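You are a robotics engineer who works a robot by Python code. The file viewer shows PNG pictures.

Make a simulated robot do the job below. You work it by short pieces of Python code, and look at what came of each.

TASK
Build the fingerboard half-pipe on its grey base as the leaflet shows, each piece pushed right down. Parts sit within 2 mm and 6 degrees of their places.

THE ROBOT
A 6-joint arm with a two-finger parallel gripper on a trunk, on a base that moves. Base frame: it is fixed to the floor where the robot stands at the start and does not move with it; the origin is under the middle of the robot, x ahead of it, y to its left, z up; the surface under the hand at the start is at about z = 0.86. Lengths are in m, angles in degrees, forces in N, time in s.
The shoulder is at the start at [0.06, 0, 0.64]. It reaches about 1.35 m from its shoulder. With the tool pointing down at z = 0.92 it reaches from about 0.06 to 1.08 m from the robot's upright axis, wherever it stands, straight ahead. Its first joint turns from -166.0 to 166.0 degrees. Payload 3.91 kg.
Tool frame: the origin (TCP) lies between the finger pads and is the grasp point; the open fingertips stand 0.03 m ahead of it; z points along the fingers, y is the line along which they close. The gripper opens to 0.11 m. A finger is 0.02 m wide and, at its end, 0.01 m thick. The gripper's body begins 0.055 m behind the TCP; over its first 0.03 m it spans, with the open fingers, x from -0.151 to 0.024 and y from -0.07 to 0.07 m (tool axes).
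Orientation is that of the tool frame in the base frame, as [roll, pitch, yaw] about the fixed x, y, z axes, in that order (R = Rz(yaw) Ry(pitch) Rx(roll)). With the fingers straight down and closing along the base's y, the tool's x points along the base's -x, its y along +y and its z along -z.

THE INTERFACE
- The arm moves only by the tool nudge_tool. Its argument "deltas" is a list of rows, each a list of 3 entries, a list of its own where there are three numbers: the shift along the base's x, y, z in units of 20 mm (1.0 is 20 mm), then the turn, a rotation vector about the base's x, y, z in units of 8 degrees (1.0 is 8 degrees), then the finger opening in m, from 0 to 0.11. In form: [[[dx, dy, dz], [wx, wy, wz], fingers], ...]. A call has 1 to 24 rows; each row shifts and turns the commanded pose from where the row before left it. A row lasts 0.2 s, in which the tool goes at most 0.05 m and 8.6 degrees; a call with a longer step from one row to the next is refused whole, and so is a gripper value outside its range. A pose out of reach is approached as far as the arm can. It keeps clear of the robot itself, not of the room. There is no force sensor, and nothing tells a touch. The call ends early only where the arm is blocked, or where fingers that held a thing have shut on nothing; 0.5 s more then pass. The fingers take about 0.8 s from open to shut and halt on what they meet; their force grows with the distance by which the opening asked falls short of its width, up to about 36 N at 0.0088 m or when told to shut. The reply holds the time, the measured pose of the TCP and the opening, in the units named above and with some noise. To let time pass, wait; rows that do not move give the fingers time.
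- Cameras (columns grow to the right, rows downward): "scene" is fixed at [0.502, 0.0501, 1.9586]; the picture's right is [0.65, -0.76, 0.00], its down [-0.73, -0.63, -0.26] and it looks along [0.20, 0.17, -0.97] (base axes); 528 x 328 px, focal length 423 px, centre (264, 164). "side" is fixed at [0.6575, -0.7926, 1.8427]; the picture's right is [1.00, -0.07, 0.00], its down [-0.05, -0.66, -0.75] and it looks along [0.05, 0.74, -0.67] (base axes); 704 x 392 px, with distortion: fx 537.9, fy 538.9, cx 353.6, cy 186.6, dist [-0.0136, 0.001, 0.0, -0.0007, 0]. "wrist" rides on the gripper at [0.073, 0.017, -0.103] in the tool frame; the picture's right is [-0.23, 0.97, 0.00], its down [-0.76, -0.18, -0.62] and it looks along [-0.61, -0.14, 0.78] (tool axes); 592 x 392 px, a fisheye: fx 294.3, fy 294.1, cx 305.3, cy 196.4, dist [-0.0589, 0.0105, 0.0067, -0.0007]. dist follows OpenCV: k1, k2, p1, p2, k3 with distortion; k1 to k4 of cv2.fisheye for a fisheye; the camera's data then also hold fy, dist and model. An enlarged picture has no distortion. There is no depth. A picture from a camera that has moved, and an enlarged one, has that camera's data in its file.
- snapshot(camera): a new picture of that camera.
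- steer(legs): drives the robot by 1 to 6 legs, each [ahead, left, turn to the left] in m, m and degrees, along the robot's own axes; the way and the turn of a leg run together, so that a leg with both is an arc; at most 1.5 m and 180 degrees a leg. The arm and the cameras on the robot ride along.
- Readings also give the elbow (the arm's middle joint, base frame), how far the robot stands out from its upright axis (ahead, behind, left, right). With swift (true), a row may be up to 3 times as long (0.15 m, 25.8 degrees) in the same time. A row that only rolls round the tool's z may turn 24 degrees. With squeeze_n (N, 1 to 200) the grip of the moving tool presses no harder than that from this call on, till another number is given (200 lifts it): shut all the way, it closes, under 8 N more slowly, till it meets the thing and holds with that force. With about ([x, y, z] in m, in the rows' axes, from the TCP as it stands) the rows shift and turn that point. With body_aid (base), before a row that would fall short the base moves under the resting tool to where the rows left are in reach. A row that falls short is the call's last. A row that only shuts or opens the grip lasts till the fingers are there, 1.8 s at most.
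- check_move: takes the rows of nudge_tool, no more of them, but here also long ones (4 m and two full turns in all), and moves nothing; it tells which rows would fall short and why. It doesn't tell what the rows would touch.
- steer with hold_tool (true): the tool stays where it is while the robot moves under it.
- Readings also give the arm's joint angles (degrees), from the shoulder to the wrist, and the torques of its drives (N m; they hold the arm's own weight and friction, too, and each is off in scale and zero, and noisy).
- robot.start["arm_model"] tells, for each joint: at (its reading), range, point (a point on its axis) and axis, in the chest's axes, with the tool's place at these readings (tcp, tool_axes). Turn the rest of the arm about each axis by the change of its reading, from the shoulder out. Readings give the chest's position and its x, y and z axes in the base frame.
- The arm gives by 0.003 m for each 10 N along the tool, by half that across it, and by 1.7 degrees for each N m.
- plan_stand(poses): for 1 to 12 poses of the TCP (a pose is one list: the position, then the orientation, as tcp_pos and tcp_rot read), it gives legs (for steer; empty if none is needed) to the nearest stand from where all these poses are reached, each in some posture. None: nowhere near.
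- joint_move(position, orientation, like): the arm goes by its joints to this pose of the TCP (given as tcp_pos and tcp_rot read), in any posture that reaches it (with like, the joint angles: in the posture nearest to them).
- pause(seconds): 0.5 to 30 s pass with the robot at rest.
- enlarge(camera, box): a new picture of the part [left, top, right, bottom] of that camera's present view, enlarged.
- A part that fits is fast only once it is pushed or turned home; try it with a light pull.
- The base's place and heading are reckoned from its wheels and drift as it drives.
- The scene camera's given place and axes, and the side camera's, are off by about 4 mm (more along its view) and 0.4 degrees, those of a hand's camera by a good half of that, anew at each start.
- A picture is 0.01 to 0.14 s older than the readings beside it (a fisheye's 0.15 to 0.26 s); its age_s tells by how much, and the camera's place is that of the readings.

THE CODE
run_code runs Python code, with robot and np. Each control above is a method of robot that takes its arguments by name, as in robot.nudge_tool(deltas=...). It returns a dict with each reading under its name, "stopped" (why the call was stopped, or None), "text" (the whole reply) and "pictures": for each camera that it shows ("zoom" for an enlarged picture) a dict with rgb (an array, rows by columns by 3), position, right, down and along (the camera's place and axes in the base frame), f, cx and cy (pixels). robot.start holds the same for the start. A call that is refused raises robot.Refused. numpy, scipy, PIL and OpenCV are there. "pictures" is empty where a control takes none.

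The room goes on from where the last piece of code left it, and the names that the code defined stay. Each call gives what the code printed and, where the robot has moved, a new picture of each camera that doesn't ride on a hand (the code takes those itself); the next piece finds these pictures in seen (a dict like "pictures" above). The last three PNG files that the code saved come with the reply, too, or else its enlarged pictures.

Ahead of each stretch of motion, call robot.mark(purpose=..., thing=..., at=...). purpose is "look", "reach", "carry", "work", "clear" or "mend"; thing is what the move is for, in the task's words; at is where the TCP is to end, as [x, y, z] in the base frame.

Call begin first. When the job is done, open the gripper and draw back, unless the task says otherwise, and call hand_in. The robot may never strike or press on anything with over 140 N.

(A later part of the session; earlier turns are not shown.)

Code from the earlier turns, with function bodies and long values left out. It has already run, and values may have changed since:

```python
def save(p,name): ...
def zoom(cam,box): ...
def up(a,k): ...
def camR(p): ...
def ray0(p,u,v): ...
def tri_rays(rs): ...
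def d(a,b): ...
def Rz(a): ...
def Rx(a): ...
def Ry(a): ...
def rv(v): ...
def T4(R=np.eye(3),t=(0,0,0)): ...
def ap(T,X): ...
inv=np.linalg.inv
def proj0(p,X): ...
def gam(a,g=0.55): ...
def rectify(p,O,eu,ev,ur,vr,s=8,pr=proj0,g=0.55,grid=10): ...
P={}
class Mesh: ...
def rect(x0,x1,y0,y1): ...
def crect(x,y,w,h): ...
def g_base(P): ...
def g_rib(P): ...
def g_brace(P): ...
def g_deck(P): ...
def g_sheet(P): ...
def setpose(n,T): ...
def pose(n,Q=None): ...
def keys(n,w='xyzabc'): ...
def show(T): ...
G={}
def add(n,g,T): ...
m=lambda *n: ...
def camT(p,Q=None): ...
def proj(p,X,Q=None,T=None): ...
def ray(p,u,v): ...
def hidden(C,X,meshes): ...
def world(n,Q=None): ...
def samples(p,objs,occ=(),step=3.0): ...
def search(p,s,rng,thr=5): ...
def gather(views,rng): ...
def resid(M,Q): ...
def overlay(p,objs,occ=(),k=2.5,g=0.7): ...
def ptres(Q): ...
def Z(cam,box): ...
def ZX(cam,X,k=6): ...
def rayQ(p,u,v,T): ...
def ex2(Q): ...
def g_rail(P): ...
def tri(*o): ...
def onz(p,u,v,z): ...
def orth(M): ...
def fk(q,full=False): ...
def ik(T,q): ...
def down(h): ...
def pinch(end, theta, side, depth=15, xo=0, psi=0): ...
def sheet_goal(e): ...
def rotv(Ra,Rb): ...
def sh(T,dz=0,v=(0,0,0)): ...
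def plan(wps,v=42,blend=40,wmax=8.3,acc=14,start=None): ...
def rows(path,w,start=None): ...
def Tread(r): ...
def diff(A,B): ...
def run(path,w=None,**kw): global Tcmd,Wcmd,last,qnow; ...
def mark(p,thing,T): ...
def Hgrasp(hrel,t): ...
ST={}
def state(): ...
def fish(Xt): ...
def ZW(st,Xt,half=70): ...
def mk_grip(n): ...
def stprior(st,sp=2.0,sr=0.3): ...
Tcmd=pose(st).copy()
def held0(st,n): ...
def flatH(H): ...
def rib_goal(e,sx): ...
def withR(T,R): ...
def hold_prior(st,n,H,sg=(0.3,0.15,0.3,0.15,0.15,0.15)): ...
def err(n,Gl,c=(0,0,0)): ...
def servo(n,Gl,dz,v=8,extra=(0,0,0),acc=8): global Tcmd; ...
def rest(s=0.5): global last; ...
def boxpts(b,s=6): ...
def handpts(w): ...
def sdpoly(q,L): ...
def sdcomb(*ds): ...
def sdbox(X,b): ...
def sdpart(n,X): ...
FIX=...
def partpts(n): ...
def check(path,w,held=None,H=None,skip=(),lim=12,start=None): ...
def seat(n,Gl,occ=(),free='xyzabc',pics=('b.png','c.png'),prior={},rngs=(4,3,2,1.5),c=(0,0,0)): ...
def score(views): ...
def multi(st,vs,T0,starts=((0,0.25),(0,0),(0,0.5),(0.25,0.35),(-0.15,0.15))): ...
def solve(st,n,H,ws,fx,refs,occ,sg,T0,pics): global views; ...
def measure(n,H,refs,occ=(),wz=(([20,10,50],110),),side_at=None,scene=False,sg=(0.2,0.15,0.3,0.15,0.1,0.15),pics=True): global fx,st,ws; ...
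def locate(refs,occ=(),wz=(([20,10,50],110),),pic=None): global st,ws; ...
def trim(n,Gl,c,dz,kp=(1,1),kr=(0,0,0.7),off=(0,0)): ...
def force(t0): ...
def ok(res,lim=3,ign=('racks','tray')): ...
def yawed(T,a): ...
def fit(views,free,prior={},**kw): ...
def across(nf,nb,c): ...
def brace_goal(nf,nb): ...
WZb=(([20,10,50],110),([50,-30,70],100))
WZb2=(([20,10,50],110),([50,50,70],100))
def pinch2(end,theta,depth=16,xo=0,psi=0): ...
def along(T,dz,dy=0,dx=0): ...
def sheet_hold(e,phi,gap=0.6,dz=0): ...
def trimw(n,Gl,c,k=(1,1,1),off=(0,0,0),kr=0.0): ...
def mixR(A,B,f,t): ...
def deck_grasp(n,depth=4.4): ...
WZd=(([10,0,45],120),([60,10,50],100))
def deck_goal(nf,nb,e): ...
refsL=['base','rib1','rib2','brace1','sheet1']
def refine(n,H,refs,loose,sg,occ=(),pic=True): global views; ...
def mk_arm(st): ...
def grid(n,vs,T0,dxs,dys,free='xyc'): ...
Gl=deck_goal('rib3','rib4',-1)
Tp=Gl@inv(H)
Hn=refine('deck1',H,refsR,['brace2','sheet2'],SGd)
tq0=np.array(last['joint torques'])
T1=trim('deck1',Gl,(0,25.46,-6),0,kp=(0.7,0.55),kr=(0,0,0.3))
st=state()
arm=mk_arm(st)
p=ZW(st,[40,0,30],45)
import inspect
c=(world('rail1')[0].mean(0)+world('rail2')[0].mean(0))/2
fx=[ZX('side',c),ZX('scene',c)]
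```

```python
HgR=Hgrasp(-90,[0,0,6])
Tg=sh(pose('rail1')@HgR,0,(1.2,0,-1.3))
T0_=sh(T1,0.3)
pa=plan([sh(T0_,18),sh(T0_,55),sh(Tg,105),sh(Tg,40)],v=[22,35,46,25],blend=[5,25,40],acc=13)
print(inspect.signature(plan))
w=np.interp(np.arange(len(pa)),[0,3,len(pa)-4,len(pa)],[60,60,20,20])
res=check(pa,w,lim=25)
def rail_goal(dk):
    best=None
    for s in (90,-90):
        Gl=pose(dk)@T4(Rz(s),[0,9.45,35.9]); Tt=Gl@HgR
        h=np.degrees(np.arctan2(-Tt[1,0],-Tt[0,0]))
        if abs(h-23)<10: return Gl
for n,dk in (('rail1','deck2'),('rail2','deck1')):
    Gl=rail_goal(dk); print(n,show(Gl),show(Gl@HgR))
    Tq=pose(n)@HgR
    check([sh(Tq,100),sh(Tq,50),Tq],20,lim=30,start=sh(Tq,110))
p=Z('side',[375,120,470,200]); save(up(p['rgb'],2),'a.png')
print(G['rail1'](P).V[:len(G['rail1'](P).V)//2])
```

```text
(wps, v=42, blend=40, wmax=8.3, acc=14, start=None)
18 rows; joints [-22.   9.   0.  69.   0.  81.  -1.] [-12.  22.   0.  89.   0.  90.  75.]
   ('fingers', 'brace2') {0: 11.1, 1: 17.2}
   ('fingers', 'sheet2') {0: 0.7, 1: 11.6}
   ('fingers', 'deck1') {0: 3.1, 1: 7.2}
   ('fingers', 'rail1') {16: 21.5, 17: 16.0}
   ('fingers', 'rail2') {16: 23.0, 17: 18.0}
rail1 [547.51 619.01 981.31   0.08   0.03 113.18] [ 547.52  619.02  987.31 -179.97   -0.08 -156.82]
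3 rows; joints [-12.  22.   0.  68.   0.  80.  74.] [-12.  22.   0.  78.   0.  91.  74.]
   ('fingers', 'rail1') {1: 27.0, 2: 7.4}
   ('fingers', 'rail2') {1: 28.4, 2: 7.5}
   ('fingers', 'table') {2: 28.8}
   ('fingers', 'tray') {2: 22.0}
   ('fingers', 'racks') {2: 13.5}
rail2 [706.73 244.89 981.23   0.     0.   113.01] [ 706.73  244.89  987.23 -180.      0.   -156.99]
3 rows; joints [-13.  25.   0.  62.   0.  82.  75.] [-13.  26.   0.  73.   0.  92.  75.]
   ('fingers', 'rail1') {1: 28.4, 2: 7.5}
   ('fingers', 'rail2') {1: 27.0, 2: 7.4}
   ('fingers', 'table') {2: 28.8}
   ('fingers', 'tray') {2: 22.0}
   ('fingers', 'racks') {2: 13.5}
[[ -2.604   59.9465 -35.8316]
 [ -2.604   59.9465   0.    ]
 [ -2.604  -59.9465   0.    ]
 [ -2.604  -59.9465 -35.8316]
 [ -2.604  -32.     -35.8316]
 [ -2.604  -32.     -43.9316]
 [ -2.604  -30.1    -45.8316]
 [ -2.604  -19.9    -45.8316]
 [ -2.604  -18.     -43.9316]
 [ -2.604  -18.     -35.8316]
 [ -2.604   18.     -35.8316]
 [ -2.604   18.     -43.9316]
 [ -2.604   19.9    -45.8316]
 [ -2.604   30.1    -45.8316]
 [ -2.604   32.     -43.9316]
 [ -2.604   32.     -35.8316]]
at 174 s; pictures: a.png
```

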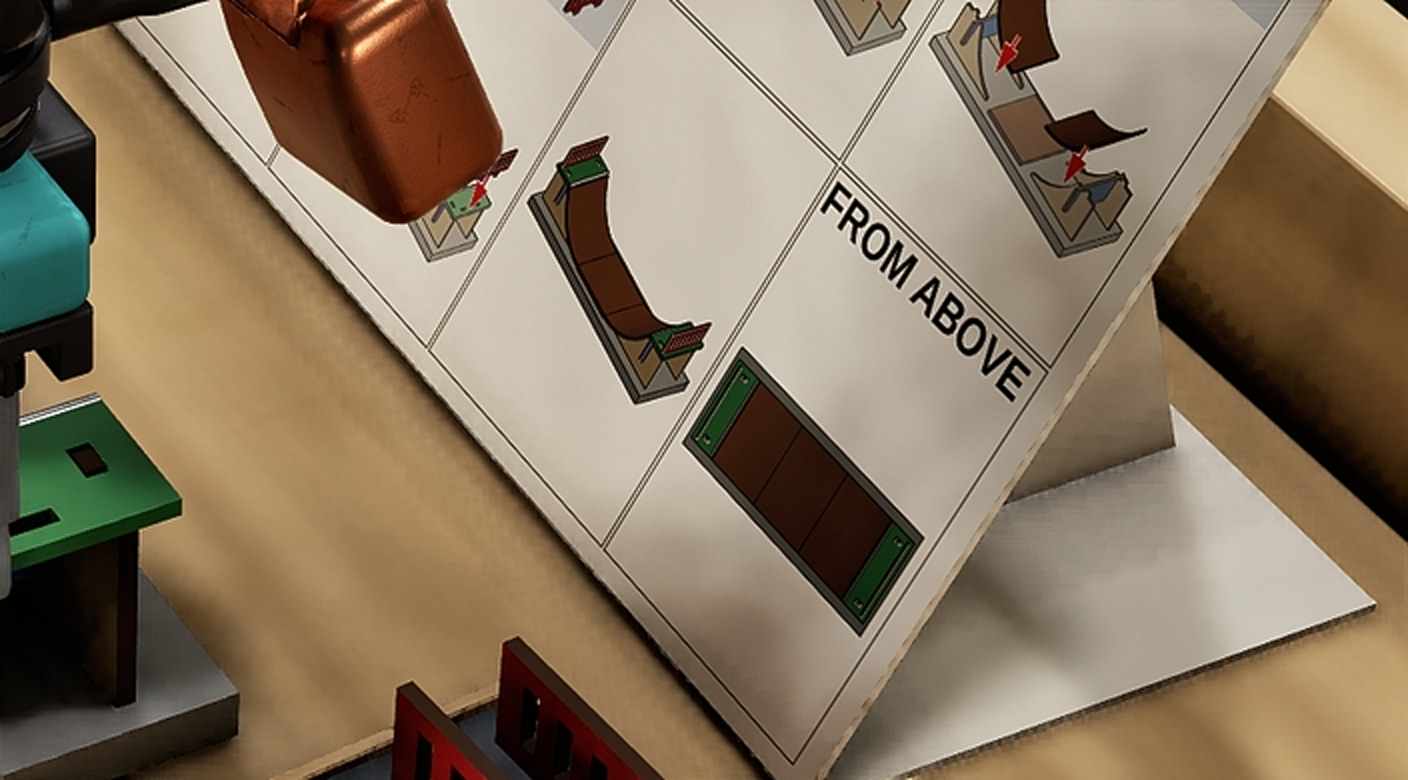

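```python
mark('clear','second green deck',sh(T1,0.3))
run([sh(T1,0),sh(T1,0.3),sh(T1,0.3)],[0,0,60])
assert last['width']>0.057
mark('reach','first red railing',Tg)
pa=plan([sh(Tcmd,18),sh(Tcmd,55),sh(Tg,105),sh(Tg,40)],v=[22,35,46,25],blend=[5,25,40],acc=13)
w=np.interp(np.arange(len(pa)),[0,3,len(pa)-5,len(pa)],[60,60,20,20])
run(list(pa),w)
st=state(); P[st+'.w']+=1; arm=mk_arm(st)
GD1=pose('deck1').copy()
fx=seat('deck1',deck_goal('rib3','rib4',-1),[st,arm],pics=('b.png','c.png'),c=(0,25,0))
ws=[ZW(st,[20,10,50],130)]
save(overlay(ws[0],[st,'rail1','rail2'],k=1.6),'a.png')
```

```text
rows 3 t 175.3 read-cmd [-0.52  1.29  1.47 -0.14  0.05 -0.3 ] w 0.0597 tq [0.16, -38.08, -0.47, -19.74, 0.44, 0.29, 0.08]
rows 17 t 179.3 read-cmd [-0.6   0.42  2.33  0.04  0.13 -0.  ] w 0.0194 tq [0.28, -49.7, -0.44, -20.43, 0.25, 0.26, -0.02]
st53 cam-cmd [-1.12 -1.18  1.14 -0.03  0.09  0.16]
rib gap 99.89 angle -0.01
n 768 med |r| px 0.116
deck1 vs goal at (0, 25, 0) [-0.26  0.19 -0.03 -0.07  0.03 -0.17]
at 179 s; pictures: scene, side, b.png, c.png, a.png
```

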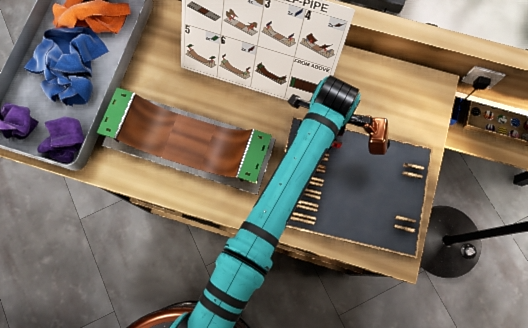

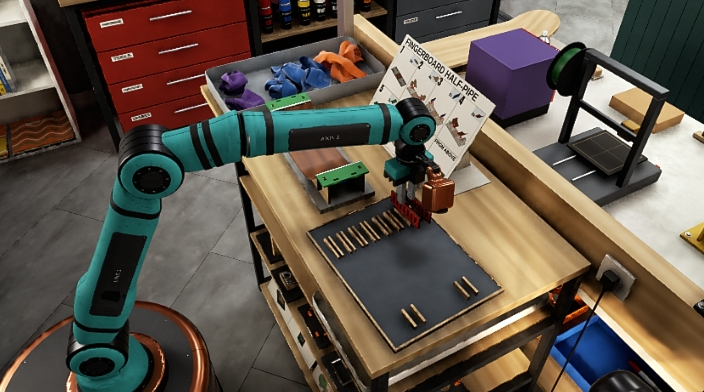

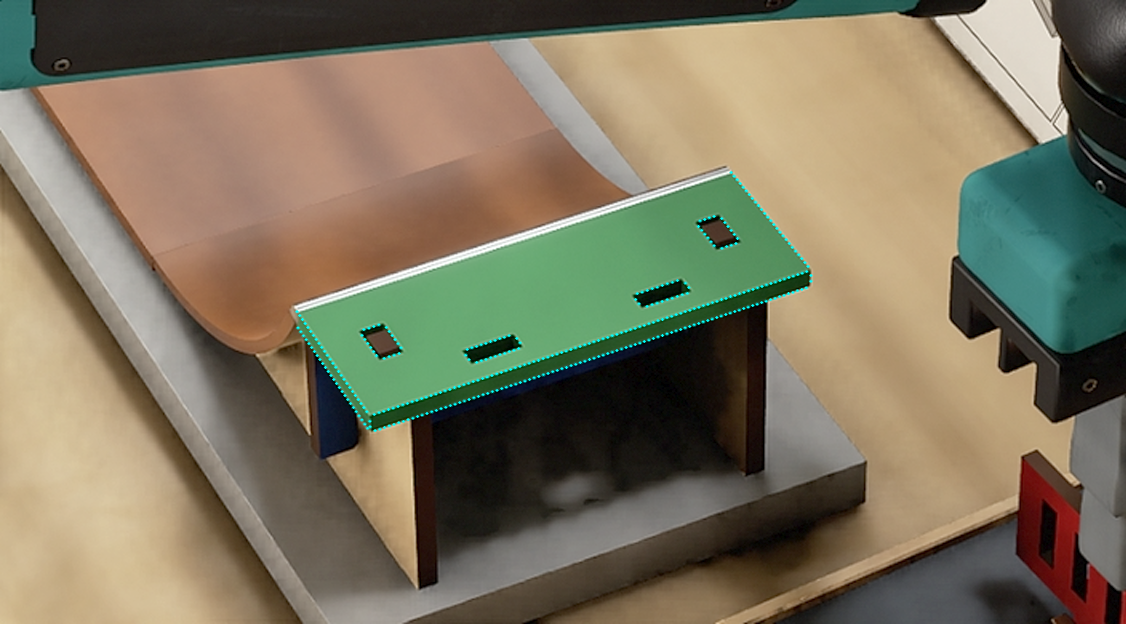

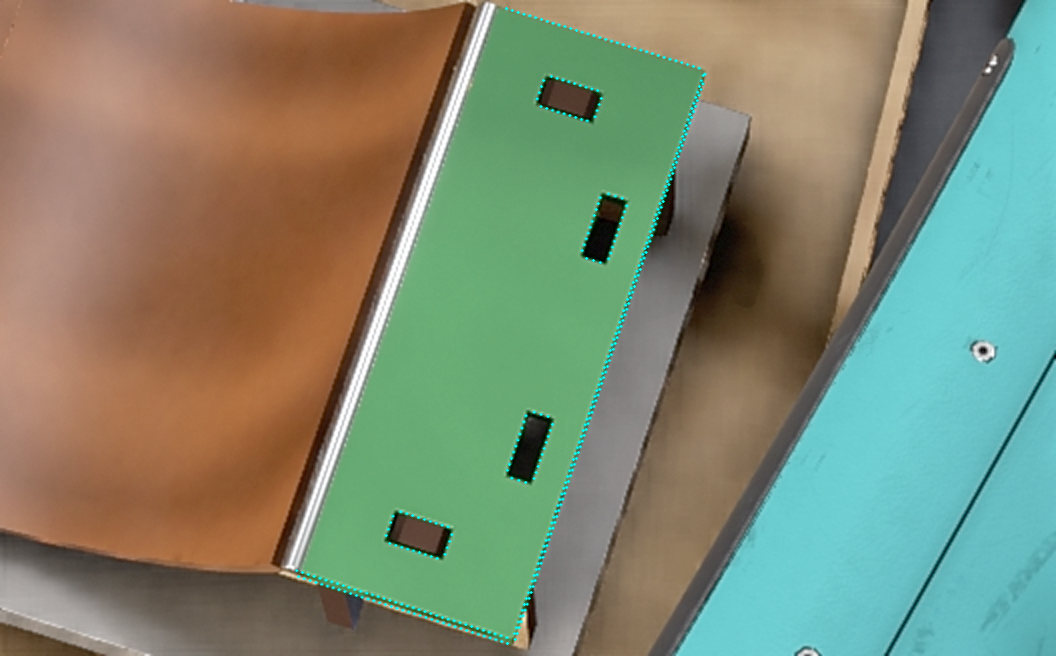

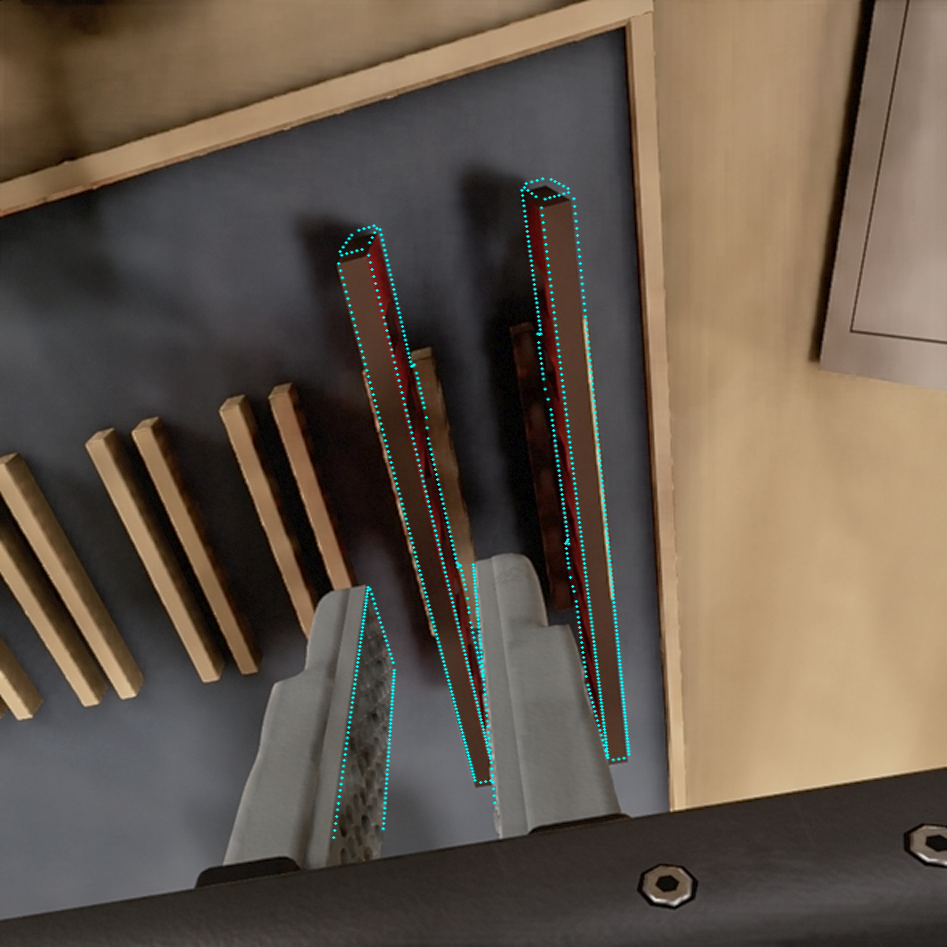

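```python
d=locate(['rail1','rail2'],wz=(([20,10,50],130),))
print(score(ST[st]['views']))
assert np.linalg.norm(d[:3])<4
Tg=sh(pose('rail1')@HgR,0,-d[:3])
pa=plan([Tg],v=20,acc=10); ok(check(pa,20,lim=8),3)
mark('reach','first red railing',Tg)
run(pa+[Tg,Tg],[20]*len(pa)+[20,0])
d=locate(['rail2'],occ=['rail1'],wz=(([20,10,40],150),),pic='a.png')
print(score(ST[st]['views']))
H=flatH(held0(st,'rail1')); print(show(H))
c=world('rail1')[0].mean(0); p=ZX('side',c); save(overlay(p,['rail1','rail2'],[st],k=1.6),'b.png')
```

```text
st54 cam-cmd [-1.12 -1.18  1.14 -0.03  0.09  0.16]
scores [0.67 0.67 0.67 0.67 0.67]
vis-cmd [-1.32 -0.04  1.51  0.06  0.03  0.13] vis-cam [-0.2   1.15  0.37  0.09 -0.05 -0.03]
0.6704066760340542
5 rows; joints [-12.  22.   0.  74.   0.  80.  74.] [-12.  22.   0.  78.   0.  84.  74.]
   ('fingers', 'rail1') {1: 6.6, 2: 6.2, 3: 6.2, 4: 6.2}
   ('fingers', 'rail2') {3: 6.8, 4: 6.2}
rows 7 t 181.2 read-cmd [-0.72  0.48  2.34 -0.    0.22 -0.  ] w 0.004 tq [0.2, -49.85, -0.36, -19.58, 0.28, 0.34, -0.02]
st55 cam-cmd [ 0.28 -0.57  1.4  -0.06  0.07  0.23]
scores [0.81 0.81 0.81 0.81 0.81]
vis-cmd [-1.59  0.34  2.45  0.04  0.02  0.18] vis-cam [-1.87  0.91  1.04  0.11 -0.05 -0.05]
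0.8121004117094921
part in tool [ -0.47   0.06   6.94 179.95  -0.    90.18]
[ -0.47   0.     6.94 179.95   0.    90.  ]
at 181 s; pictures: scene, side, a.png, b.png
```

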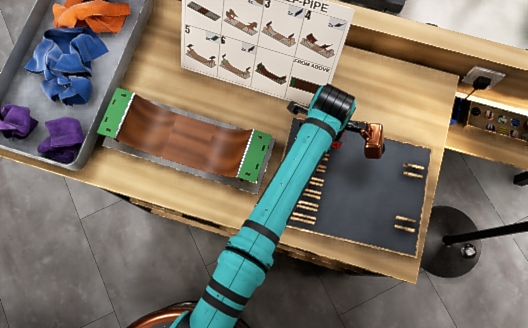

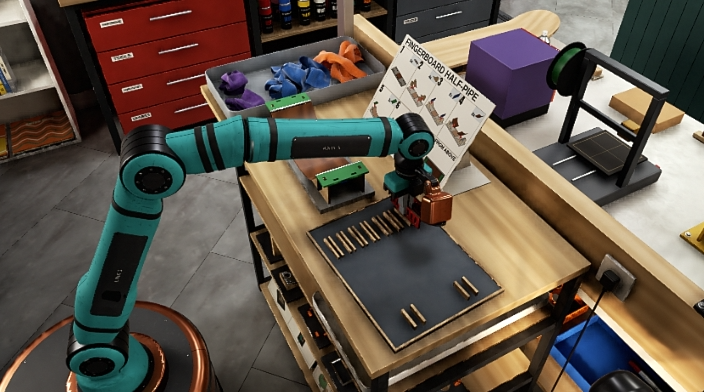

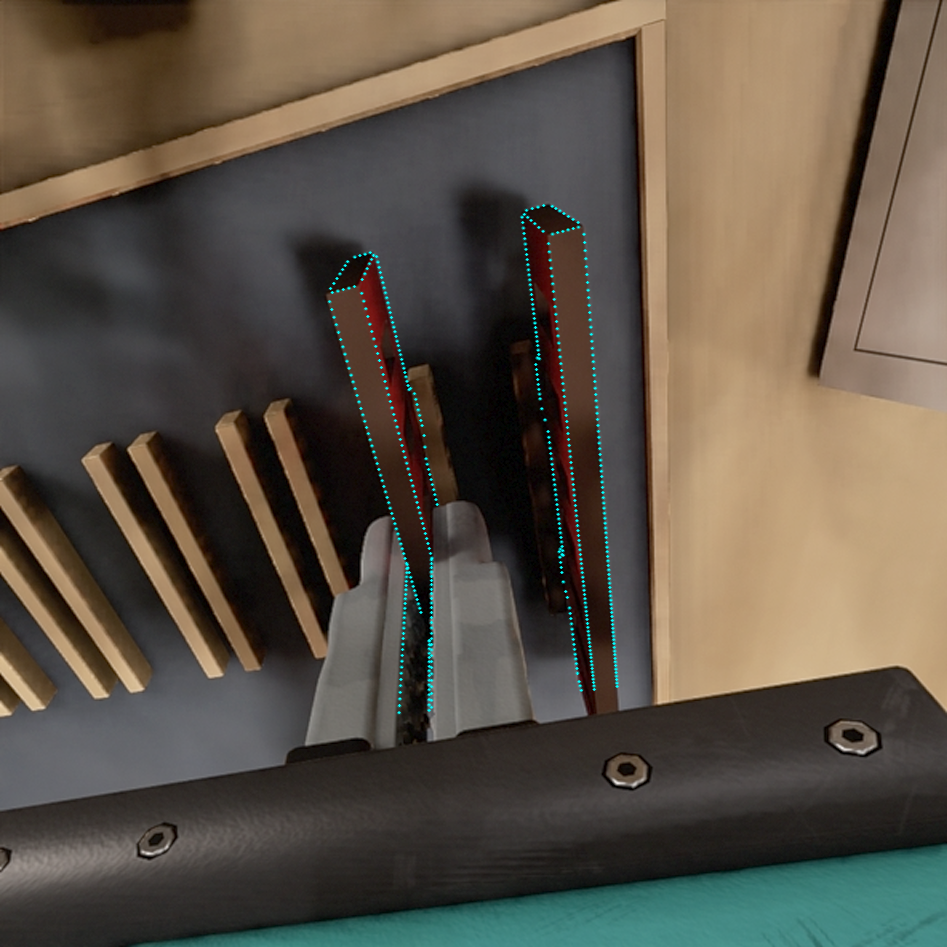

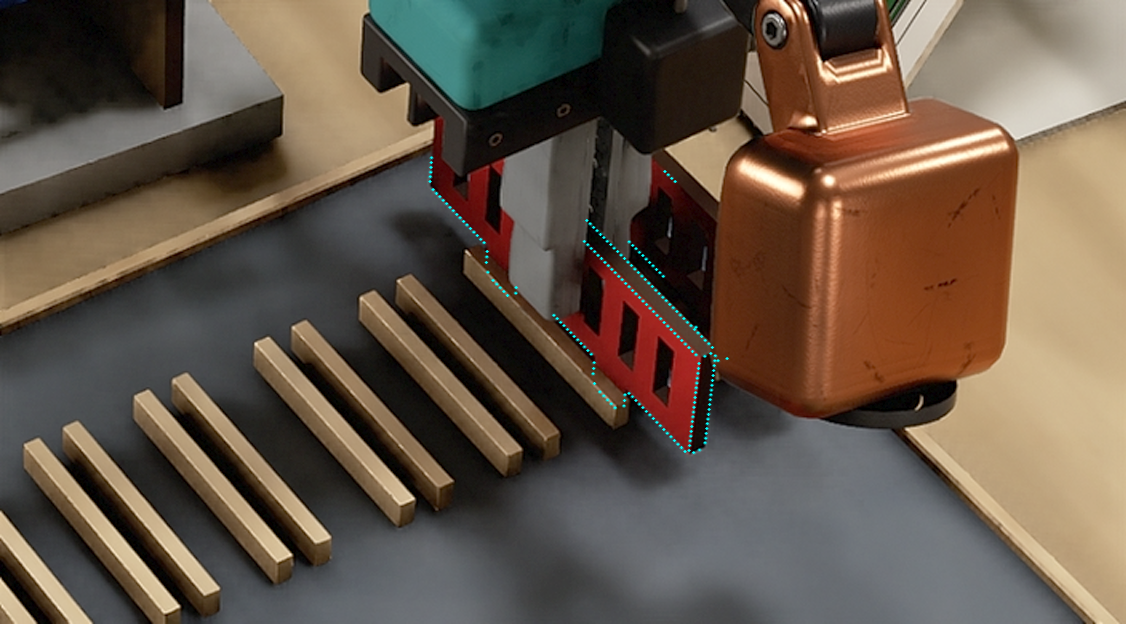

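```python
arm=mk_arm(st)
D2old=pose('deck2').copy()
fx=seat('deck2',deck_goal('rib2','rib1',1),[st,arm],pics=('b.png','c.png'),c=(0,25,0))
print('deck2 change',diff(D2old,pose('deck2')))
Gl=rail_goal('deck2')
Th=sh(Gl@inv(H),13.5,(1.2,0,-1.3))
pa=plan([sh(Tcmd,30),sh(Tcmd,140),sh(Th,55),Th],v=[20,38,46,15],blend=[5,45,33],acc=13)
res=check(pa,4,'rail1',H,lim=45)
```

```text
rib gap 99.57 angle 0.05
n 502 med |r| px 0.097
deck2 vs goal at (0, 25, 0) [ 0.14  0.2   0.07 -0.01 -0.04 -0.1 ]
deck2 change [ 0.05 -0.08  0.08  0.05 -0.02 -0.1 ]
23 rows; joints [-52.  16.   0.  64.   0.  81.  28.] [-12.  22.   0.  77.   0.  94.  75.]
   ('fingers', 'table') {0: 30.5, 1: 42.8}
   ('fingers', 'tray') {0: 23.7, 1: 36.0}
   ('fingers', 'racks') {0: 15.2, 1: 27.5}
   ('fingers', 'rail2') {0: 14.5, 1: 18.2, 2: 21.0, 3: 43.0}
   ('held', 'table') {0: 7.7, 1: 20.0, 2: 40.3}
   ('held', 'tray') {0: 0.9, 1: 13.2, 2: 33.6}
   ('held', 'racks') {0: -4.2, 1: 4.7, 2: 25.1}
   ('held', 'rail2') {0: 27.6, 1: 27.6, 2: 27.6, 3: 32.0}
   ('held', 'deck2') {19: 38.0, 20: 23.1, 21: 8.2, 22: 1.8}
   ('held', 'rib1') {19: 41.4, 20: 29.6, 21: 19.4, 22: 15.0}
   ('held', 'rib2') {19: 42.4, 20: 30.7, 21: 20.7, 22: 15.1}
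   ('held', 'brace1') {20: 38.9, 21: 29.0, 22: 26.2}
   ('fingers', 'deck2') {21: 31.0, 22: 24.5}
   ('held', 'sheet1') {21: 40.4, 22: 37.2}
   ('fingers', 'brace1') {21: 41.0, 22: 35.1}
   ('fingers', 'sheet1') {22: 41.6}
   ('held', 'bin') {22: 41.8}
   ('fingers', 'rib1') {22: 44.0}
   ('fingers', 'rib2') {22: 44.9}
at 181 s; pictures: b.png, c.png
```

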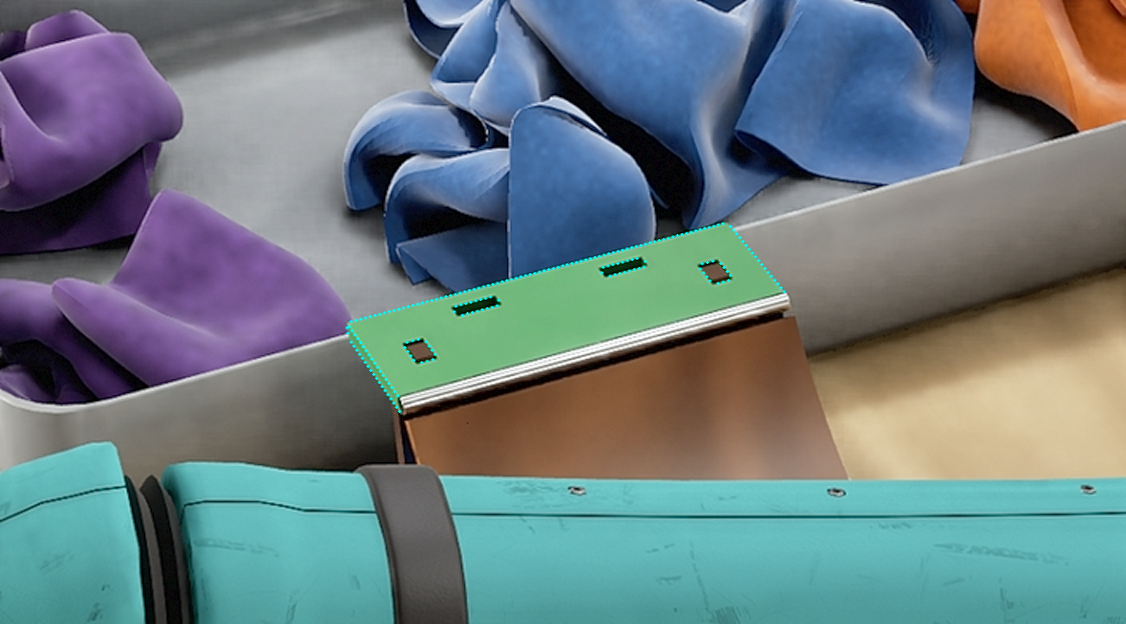

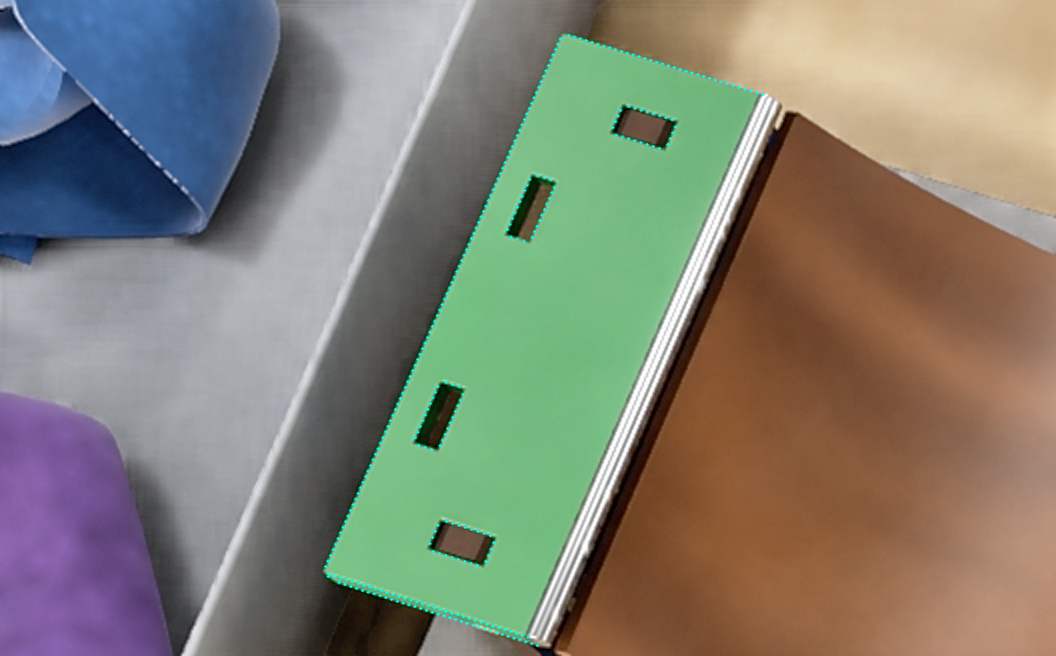

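```python
mark('carry','first red railing',sh(Th,-13.5))
run(pa,0); rest()
H=measure('rail1',H,['deck2']+refsL,wz=(([20,10,45],110),([40,0,50],70)),scene=True)
cR=(0,0,-45); e=err('rail1',Gl,cR)
```

```text
rows 23 t 186.2 read-cmd [-0.51  1.58  2.97 -0.27  0.11 -0.08] w 0.004 tq [0.25, -47.6, -0.14, -20.27, 0.27, 0.2, -0.04]
t 186.7 read-cmd [-0.61  1.48  2.57 -0.27  0.11 -0.08] w 0.004 tq [-0.62, -47.75, -0.19, -19.52, 0.28, 0.16, -0.01]
st56 cam-cmd [-0.46  1.21  2.25 -0.18 -0.03 -0.15]
scores [0.61 0.61 0.61 0.61 0.61]
n 1705 med |r| px 0.196
vis-cmd [-0.72  0.2   1.24  0.11  0.05 -0.13] vis-cam [-0.26 -1.01 -1.01  0.28  0.07  0.02] 
in-hand change [-0.03 -0.44  0.74 -0.11  0.09  0.11] sd [0.02 0.03 0.05 0.04 0.02 0.03] score [0.68 0.68 0.34 0.04]
rail1 vs goal at (0, 0, -45) [-0.28 -0.48 12.7   0.09 -0.23 -0.24]
at 187 s; pictures: scene, side, a.png, b.png, c.png
```

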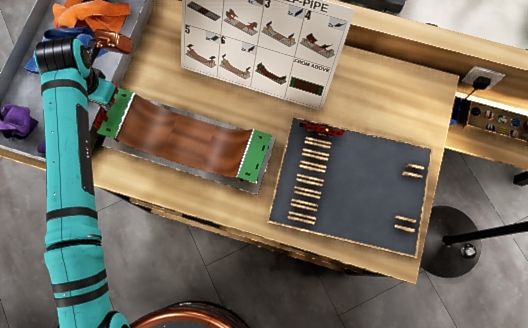

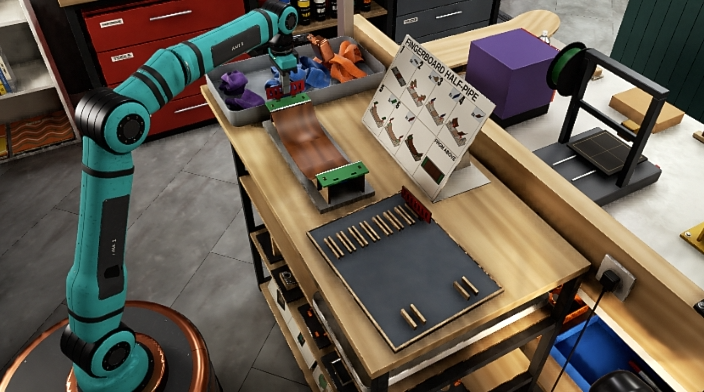

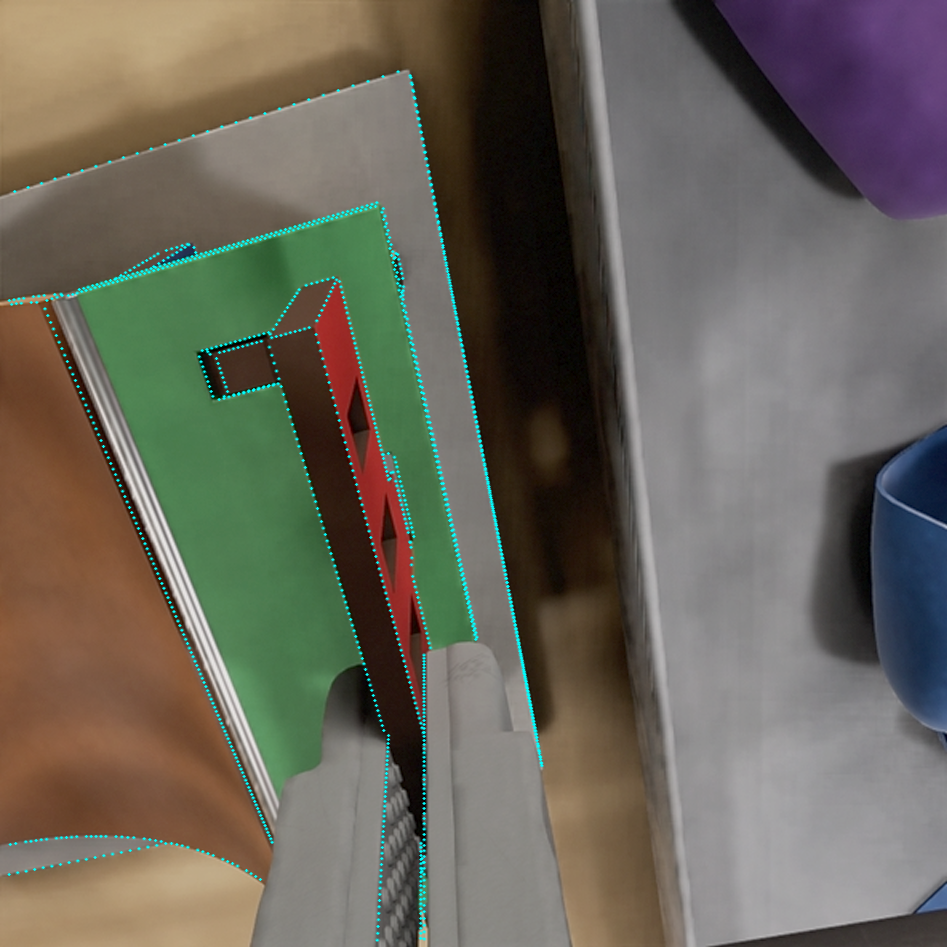

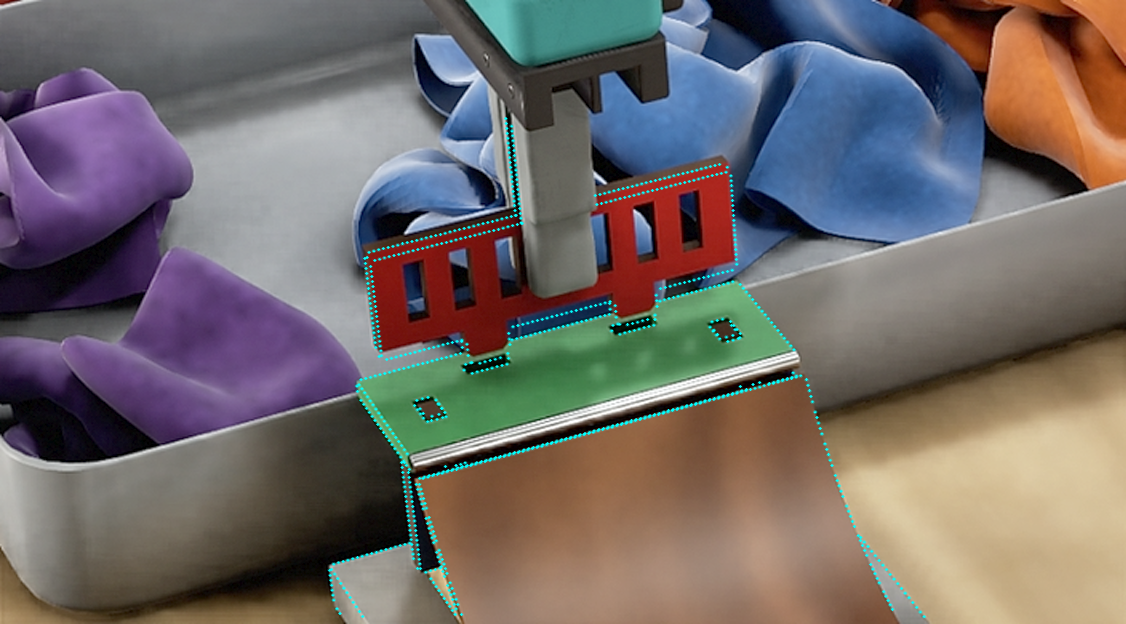

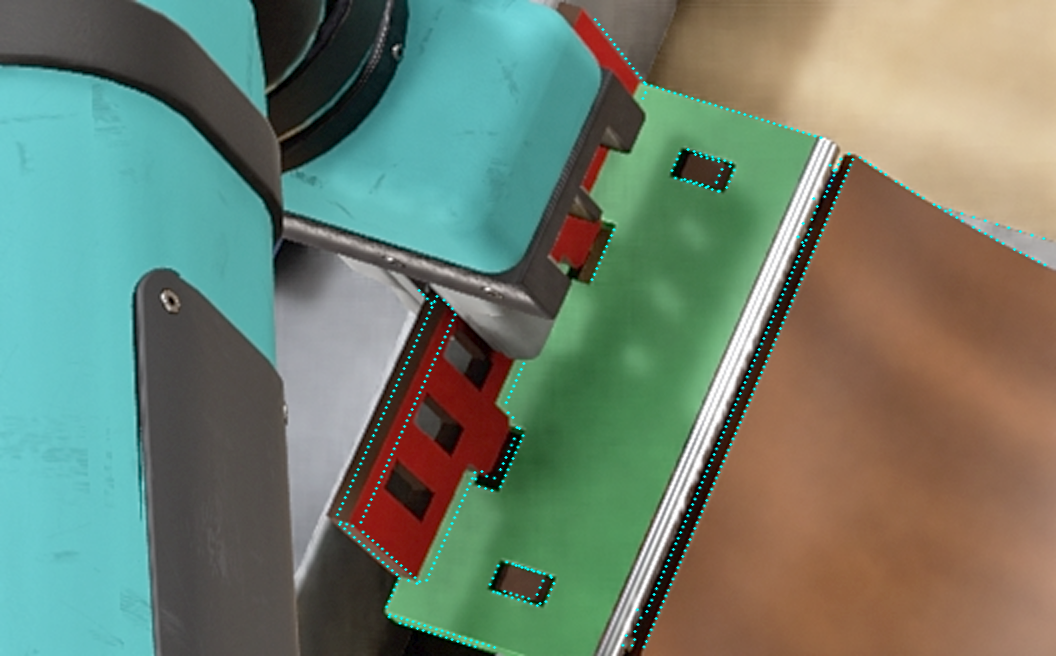

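```python
arm=st+'arm'; refs=['deck2']+refsL
vf=[(p,['rail1'],refs+[st,arm]) for p in fx]
T_=pose('rail1').copy(); Ts_=pose(st).copy()
for dz in (1,2,3):
    setpose('rail1',sh(T_,dz)); fit(vf,keys('rail1','xyzc'),rngs=(5,4,3,2,1.5),verbose=False); err('rail1',Gl,cR); print(np.round([score([v]) for v in vf],2))
sd=fit(vf,keys('rail1'),rngs=(3,2,1.5)); err('rail1',Gl,cR); err('rail1',Gl); print(np.round([score([v]) for v in vf],2))
setpose(st,pose('rail1')@inv(H))
H0=flatH(H)
views=[(p,refs+['rail1'],[st]) for p in ws]+vf
sd=fit(views,keys(st)+keys('rail1'),stprior(st,1.5,0.3),rngs=(4,3,2,1.5,1.2),extra=hold_prior(st,'rail1',H0,(0.5,0.3,0.7,0.15,0.2,0.15)))
print('vis-cmd',diff(Tcmd,pose(st)),'vis-cam',diff(ST[st]['T'],pose(st)),'in-hand change',np.round(hold_prior(st,'rail1',H0,np.ones(6))(P),2),'score',np.round([score([v]) for v in views],2))
err('rail1',Gl,cR); err('rail1',Gl)
for p,f in zip(ws[1:]+fx,('a.png','b.png','c.png')): save(overlay(p,[st,'rail1']+refs,[arm] if p['cam']!='wrist' else [],k=1.6 if p['cam']!='scene' else 2),f)
```

```text
rail1 vs goal at (0, 0, -45) [ 0.55 -0.32 15.26  0.09 -0.23 -0.26]
[0.83 0.75]
rail1 vs goal at (0, 0, -45) [ 0.55 -0.32 15.26  0.09 -0.23 -0.26]
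[0.83 0.75]
rail1 vs goal at (0, 0, -45) [ 0.55 -0.32 15.26  0.09 -0.23 -0.26]
[0.83 0.75]
n 413 med |r| px 0.139
rail1 vs goal at (0, 0, -45) [ 0.44 -0.37 15.09  0.07  0.38 -0.28]
rail1 vs goal at (0, 0, 0) [ 0.74 -0.43 15.09  0.07  0.38 -0.28]
[0.91 0.77]
n 1952 med |r| px 0.206
vis-cmd [-1.58  0.8   5.38 -0.13 -0.35 -0.13] vis-cam [-1.12 -0.41  3.14  0.04 -0.32  0.02] in-hand change [-0.16 -0.63  1.35 -0.2   0.24  0.15] score [0.63 0.66 0.86 0.66]
rail1 vs goal at (0, 0, -45) [ 0.13 -0.21 15.5   0.06  0.06 -0.28]
rail1 vs goal at (0, 0, 0) [ 0.17 -0.25 15.5   0.06  0.06 -0.28]
at 187 s; pictures: a.png, b.png, c.png
```

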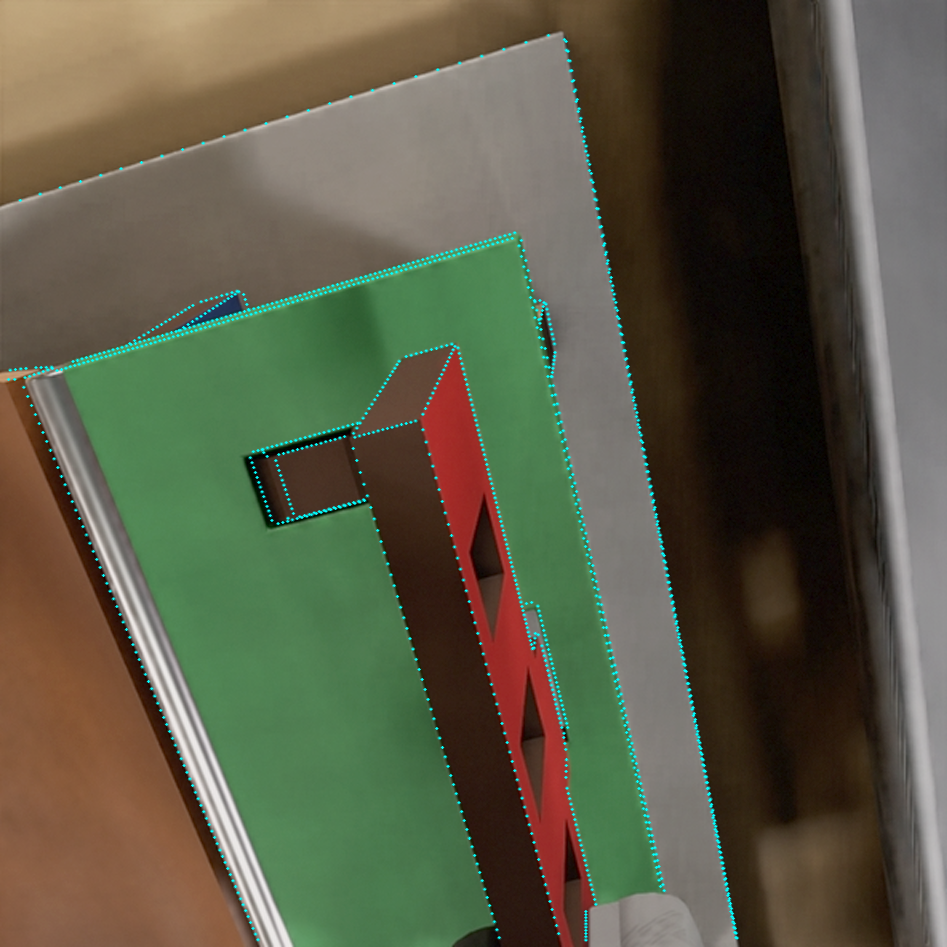

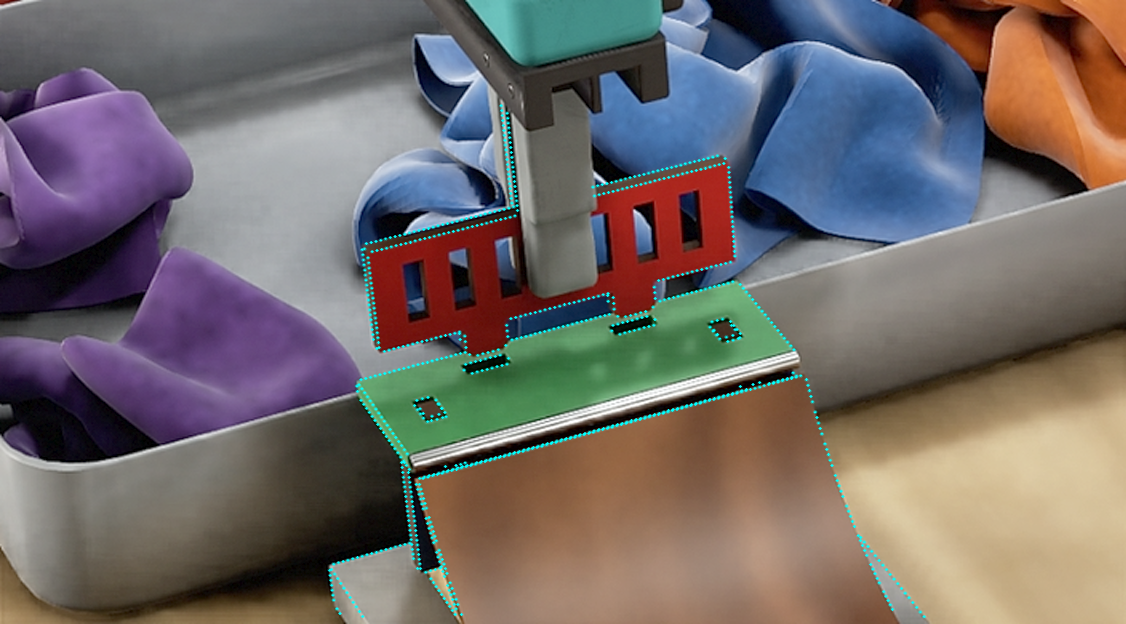

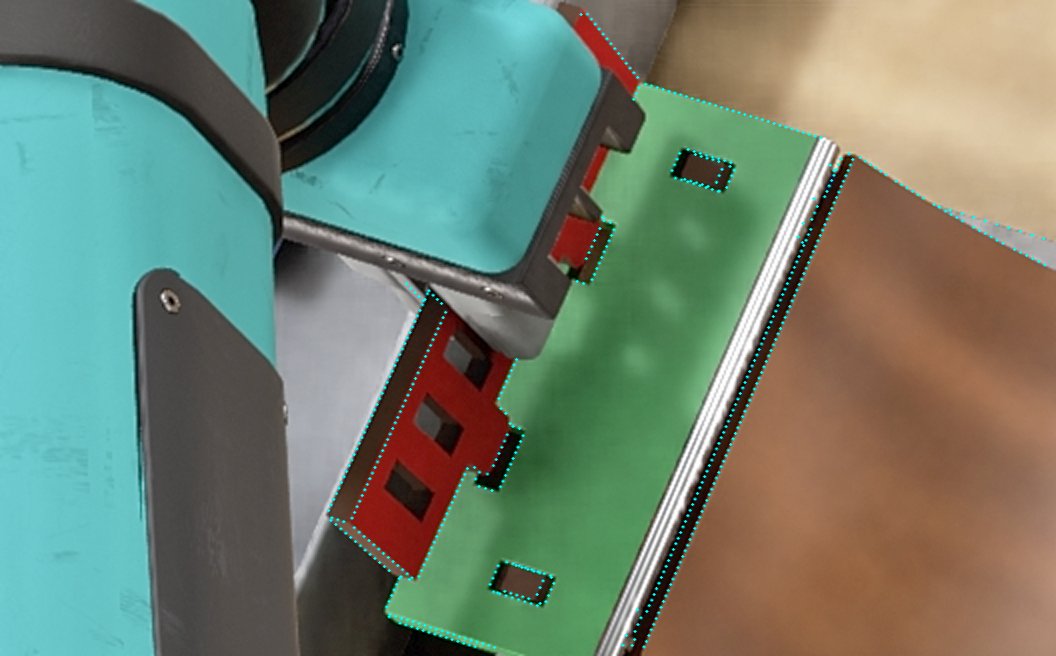

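```python
Horig=T4(H0[:3,:3],[-0.47,0,6.94])
D2=pose('deck2').copy(); R1=pose('rail1').copy()
ws2=ws+[ZW(st,[25,0,52],40),ZW(st,[58,0,45],45)]
for name,rf in (('deck only',['deck2']),('deck+base',['deck2','base'])):
  for sgz in (0.3,1.0):
    setpose('deck2',D2); setpose('rail1',R1); setpose(st,R1@inv(Horig))
    oc=[r for r in refs if r not in rf]
    views=[(p,rf+['rail1'],[st]+oc) for p in ws2]+[(p,['rail1','deck2'],refsL+[st,arm]) for p in fx]
    pr=stprior(st,2,0.15)
    for k,s in zip(keys('deck2'),(0.2,0.2,0.1,0.1,0.1,0.1)): pr[k]=(P[k],s)
    sd=fit(views,keys(st)+keys('rail1')+keys('deck2'),pr,rngs=(4,3,2,1.5,1.2),extra=hold_prior(st,'rail1',Horig,(0.5,0.3,sgz,0.15,0.2,0.15)))
    print(name,sgz,'vis-cmd',diff(Tcmd,pose(st)),'in-hand',np.round(hold_prior(st,'rail1',Horig,np.ones(6))(P),2),'score',np.round([score([v]) for v in views],2),'deck',diff(D2,pose('deck2')))
    err('rail1',rail_goal('deck2'),cR)
save(overlay(ws2[2],['rail1','deck2'],[st],k=1.6),'a.png'); save(gam(up(ws2[2]['rgb'],1.6),0.7),'b.png'); save(overlay(ws2[3],['rail1','deck2'],[st],k=1.6),'c.png')
```

```text
n 2438 med |r| px 0.159
deck only 0.3 vis-cmd [-1.05  1.15  1.44 -0.47 -0.11 -0.08] in-hand [ 0.18 -0.19 -1.43 -0.02 -0.09  0.13] score [0.67 0.69 0.74 0.71 0.89 0.8 ] deck [0.02 0.06 0.01 0.01 0.11 0.01]
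rail1 vs goal at (0, 0, -45) [ 0.35 -0.25 15.07 -0.02  0.51 -0.22]
n 2424 med |r| px 0.145
deck only 1.0 vis-cmd [-0.97  1.14  1.12 -0.46 -0.05 -0.08] in-hand [ 0.22 -0.15 -1.76 -0.   -0.11  0.13] score [0.67 0.69 0.75 0.72 0.9  0.81] deck [ 0.01  0.07 -0.01  0.06  0.08  0.  ]
rail1 vs goal at (0, 0, -45) [ 0.37 -0.26 15.1   0.06  0.53 -0.21]
n 3071 med |r| px 0.187
deck+base 0.3 vis-cmd [-0.87  0.13  2.03  0.14 -0.01 -0.12] in-hand [ 0.18 -0.19 -1.4  -0.02 -0.05  0.14] score [0.74 0.71 0.62 0.68 0.85 0.57] deck [ 0.01 -0.05  0.05 -0.18 -0.   -0.05]
rail1 vs goal at (0, 0, -45) [-0.06 -0.19 15.55 -0.09 -0.31 -0.21]
n 3089 med |r| px 0.186
deck+base 1.0 vis-cmd [-0.8   0.27  1.56  0.07  0.02 -0.13] in-hand [ 0.24 -0.14 -1.82  0.   -0.07  0.14] score [0.74 0.69 0.62 0.66 0.87 0.64] deck [ 0.01  0.04 -0.02 -0.11 -0.03 -0.05]
rail1 vs goal at (0, 0, -45) [-0.03 -0.19 15.58 -0.   -0.18 -0.21]
at 187 s; pictures: a.png, b.png, c.png
```

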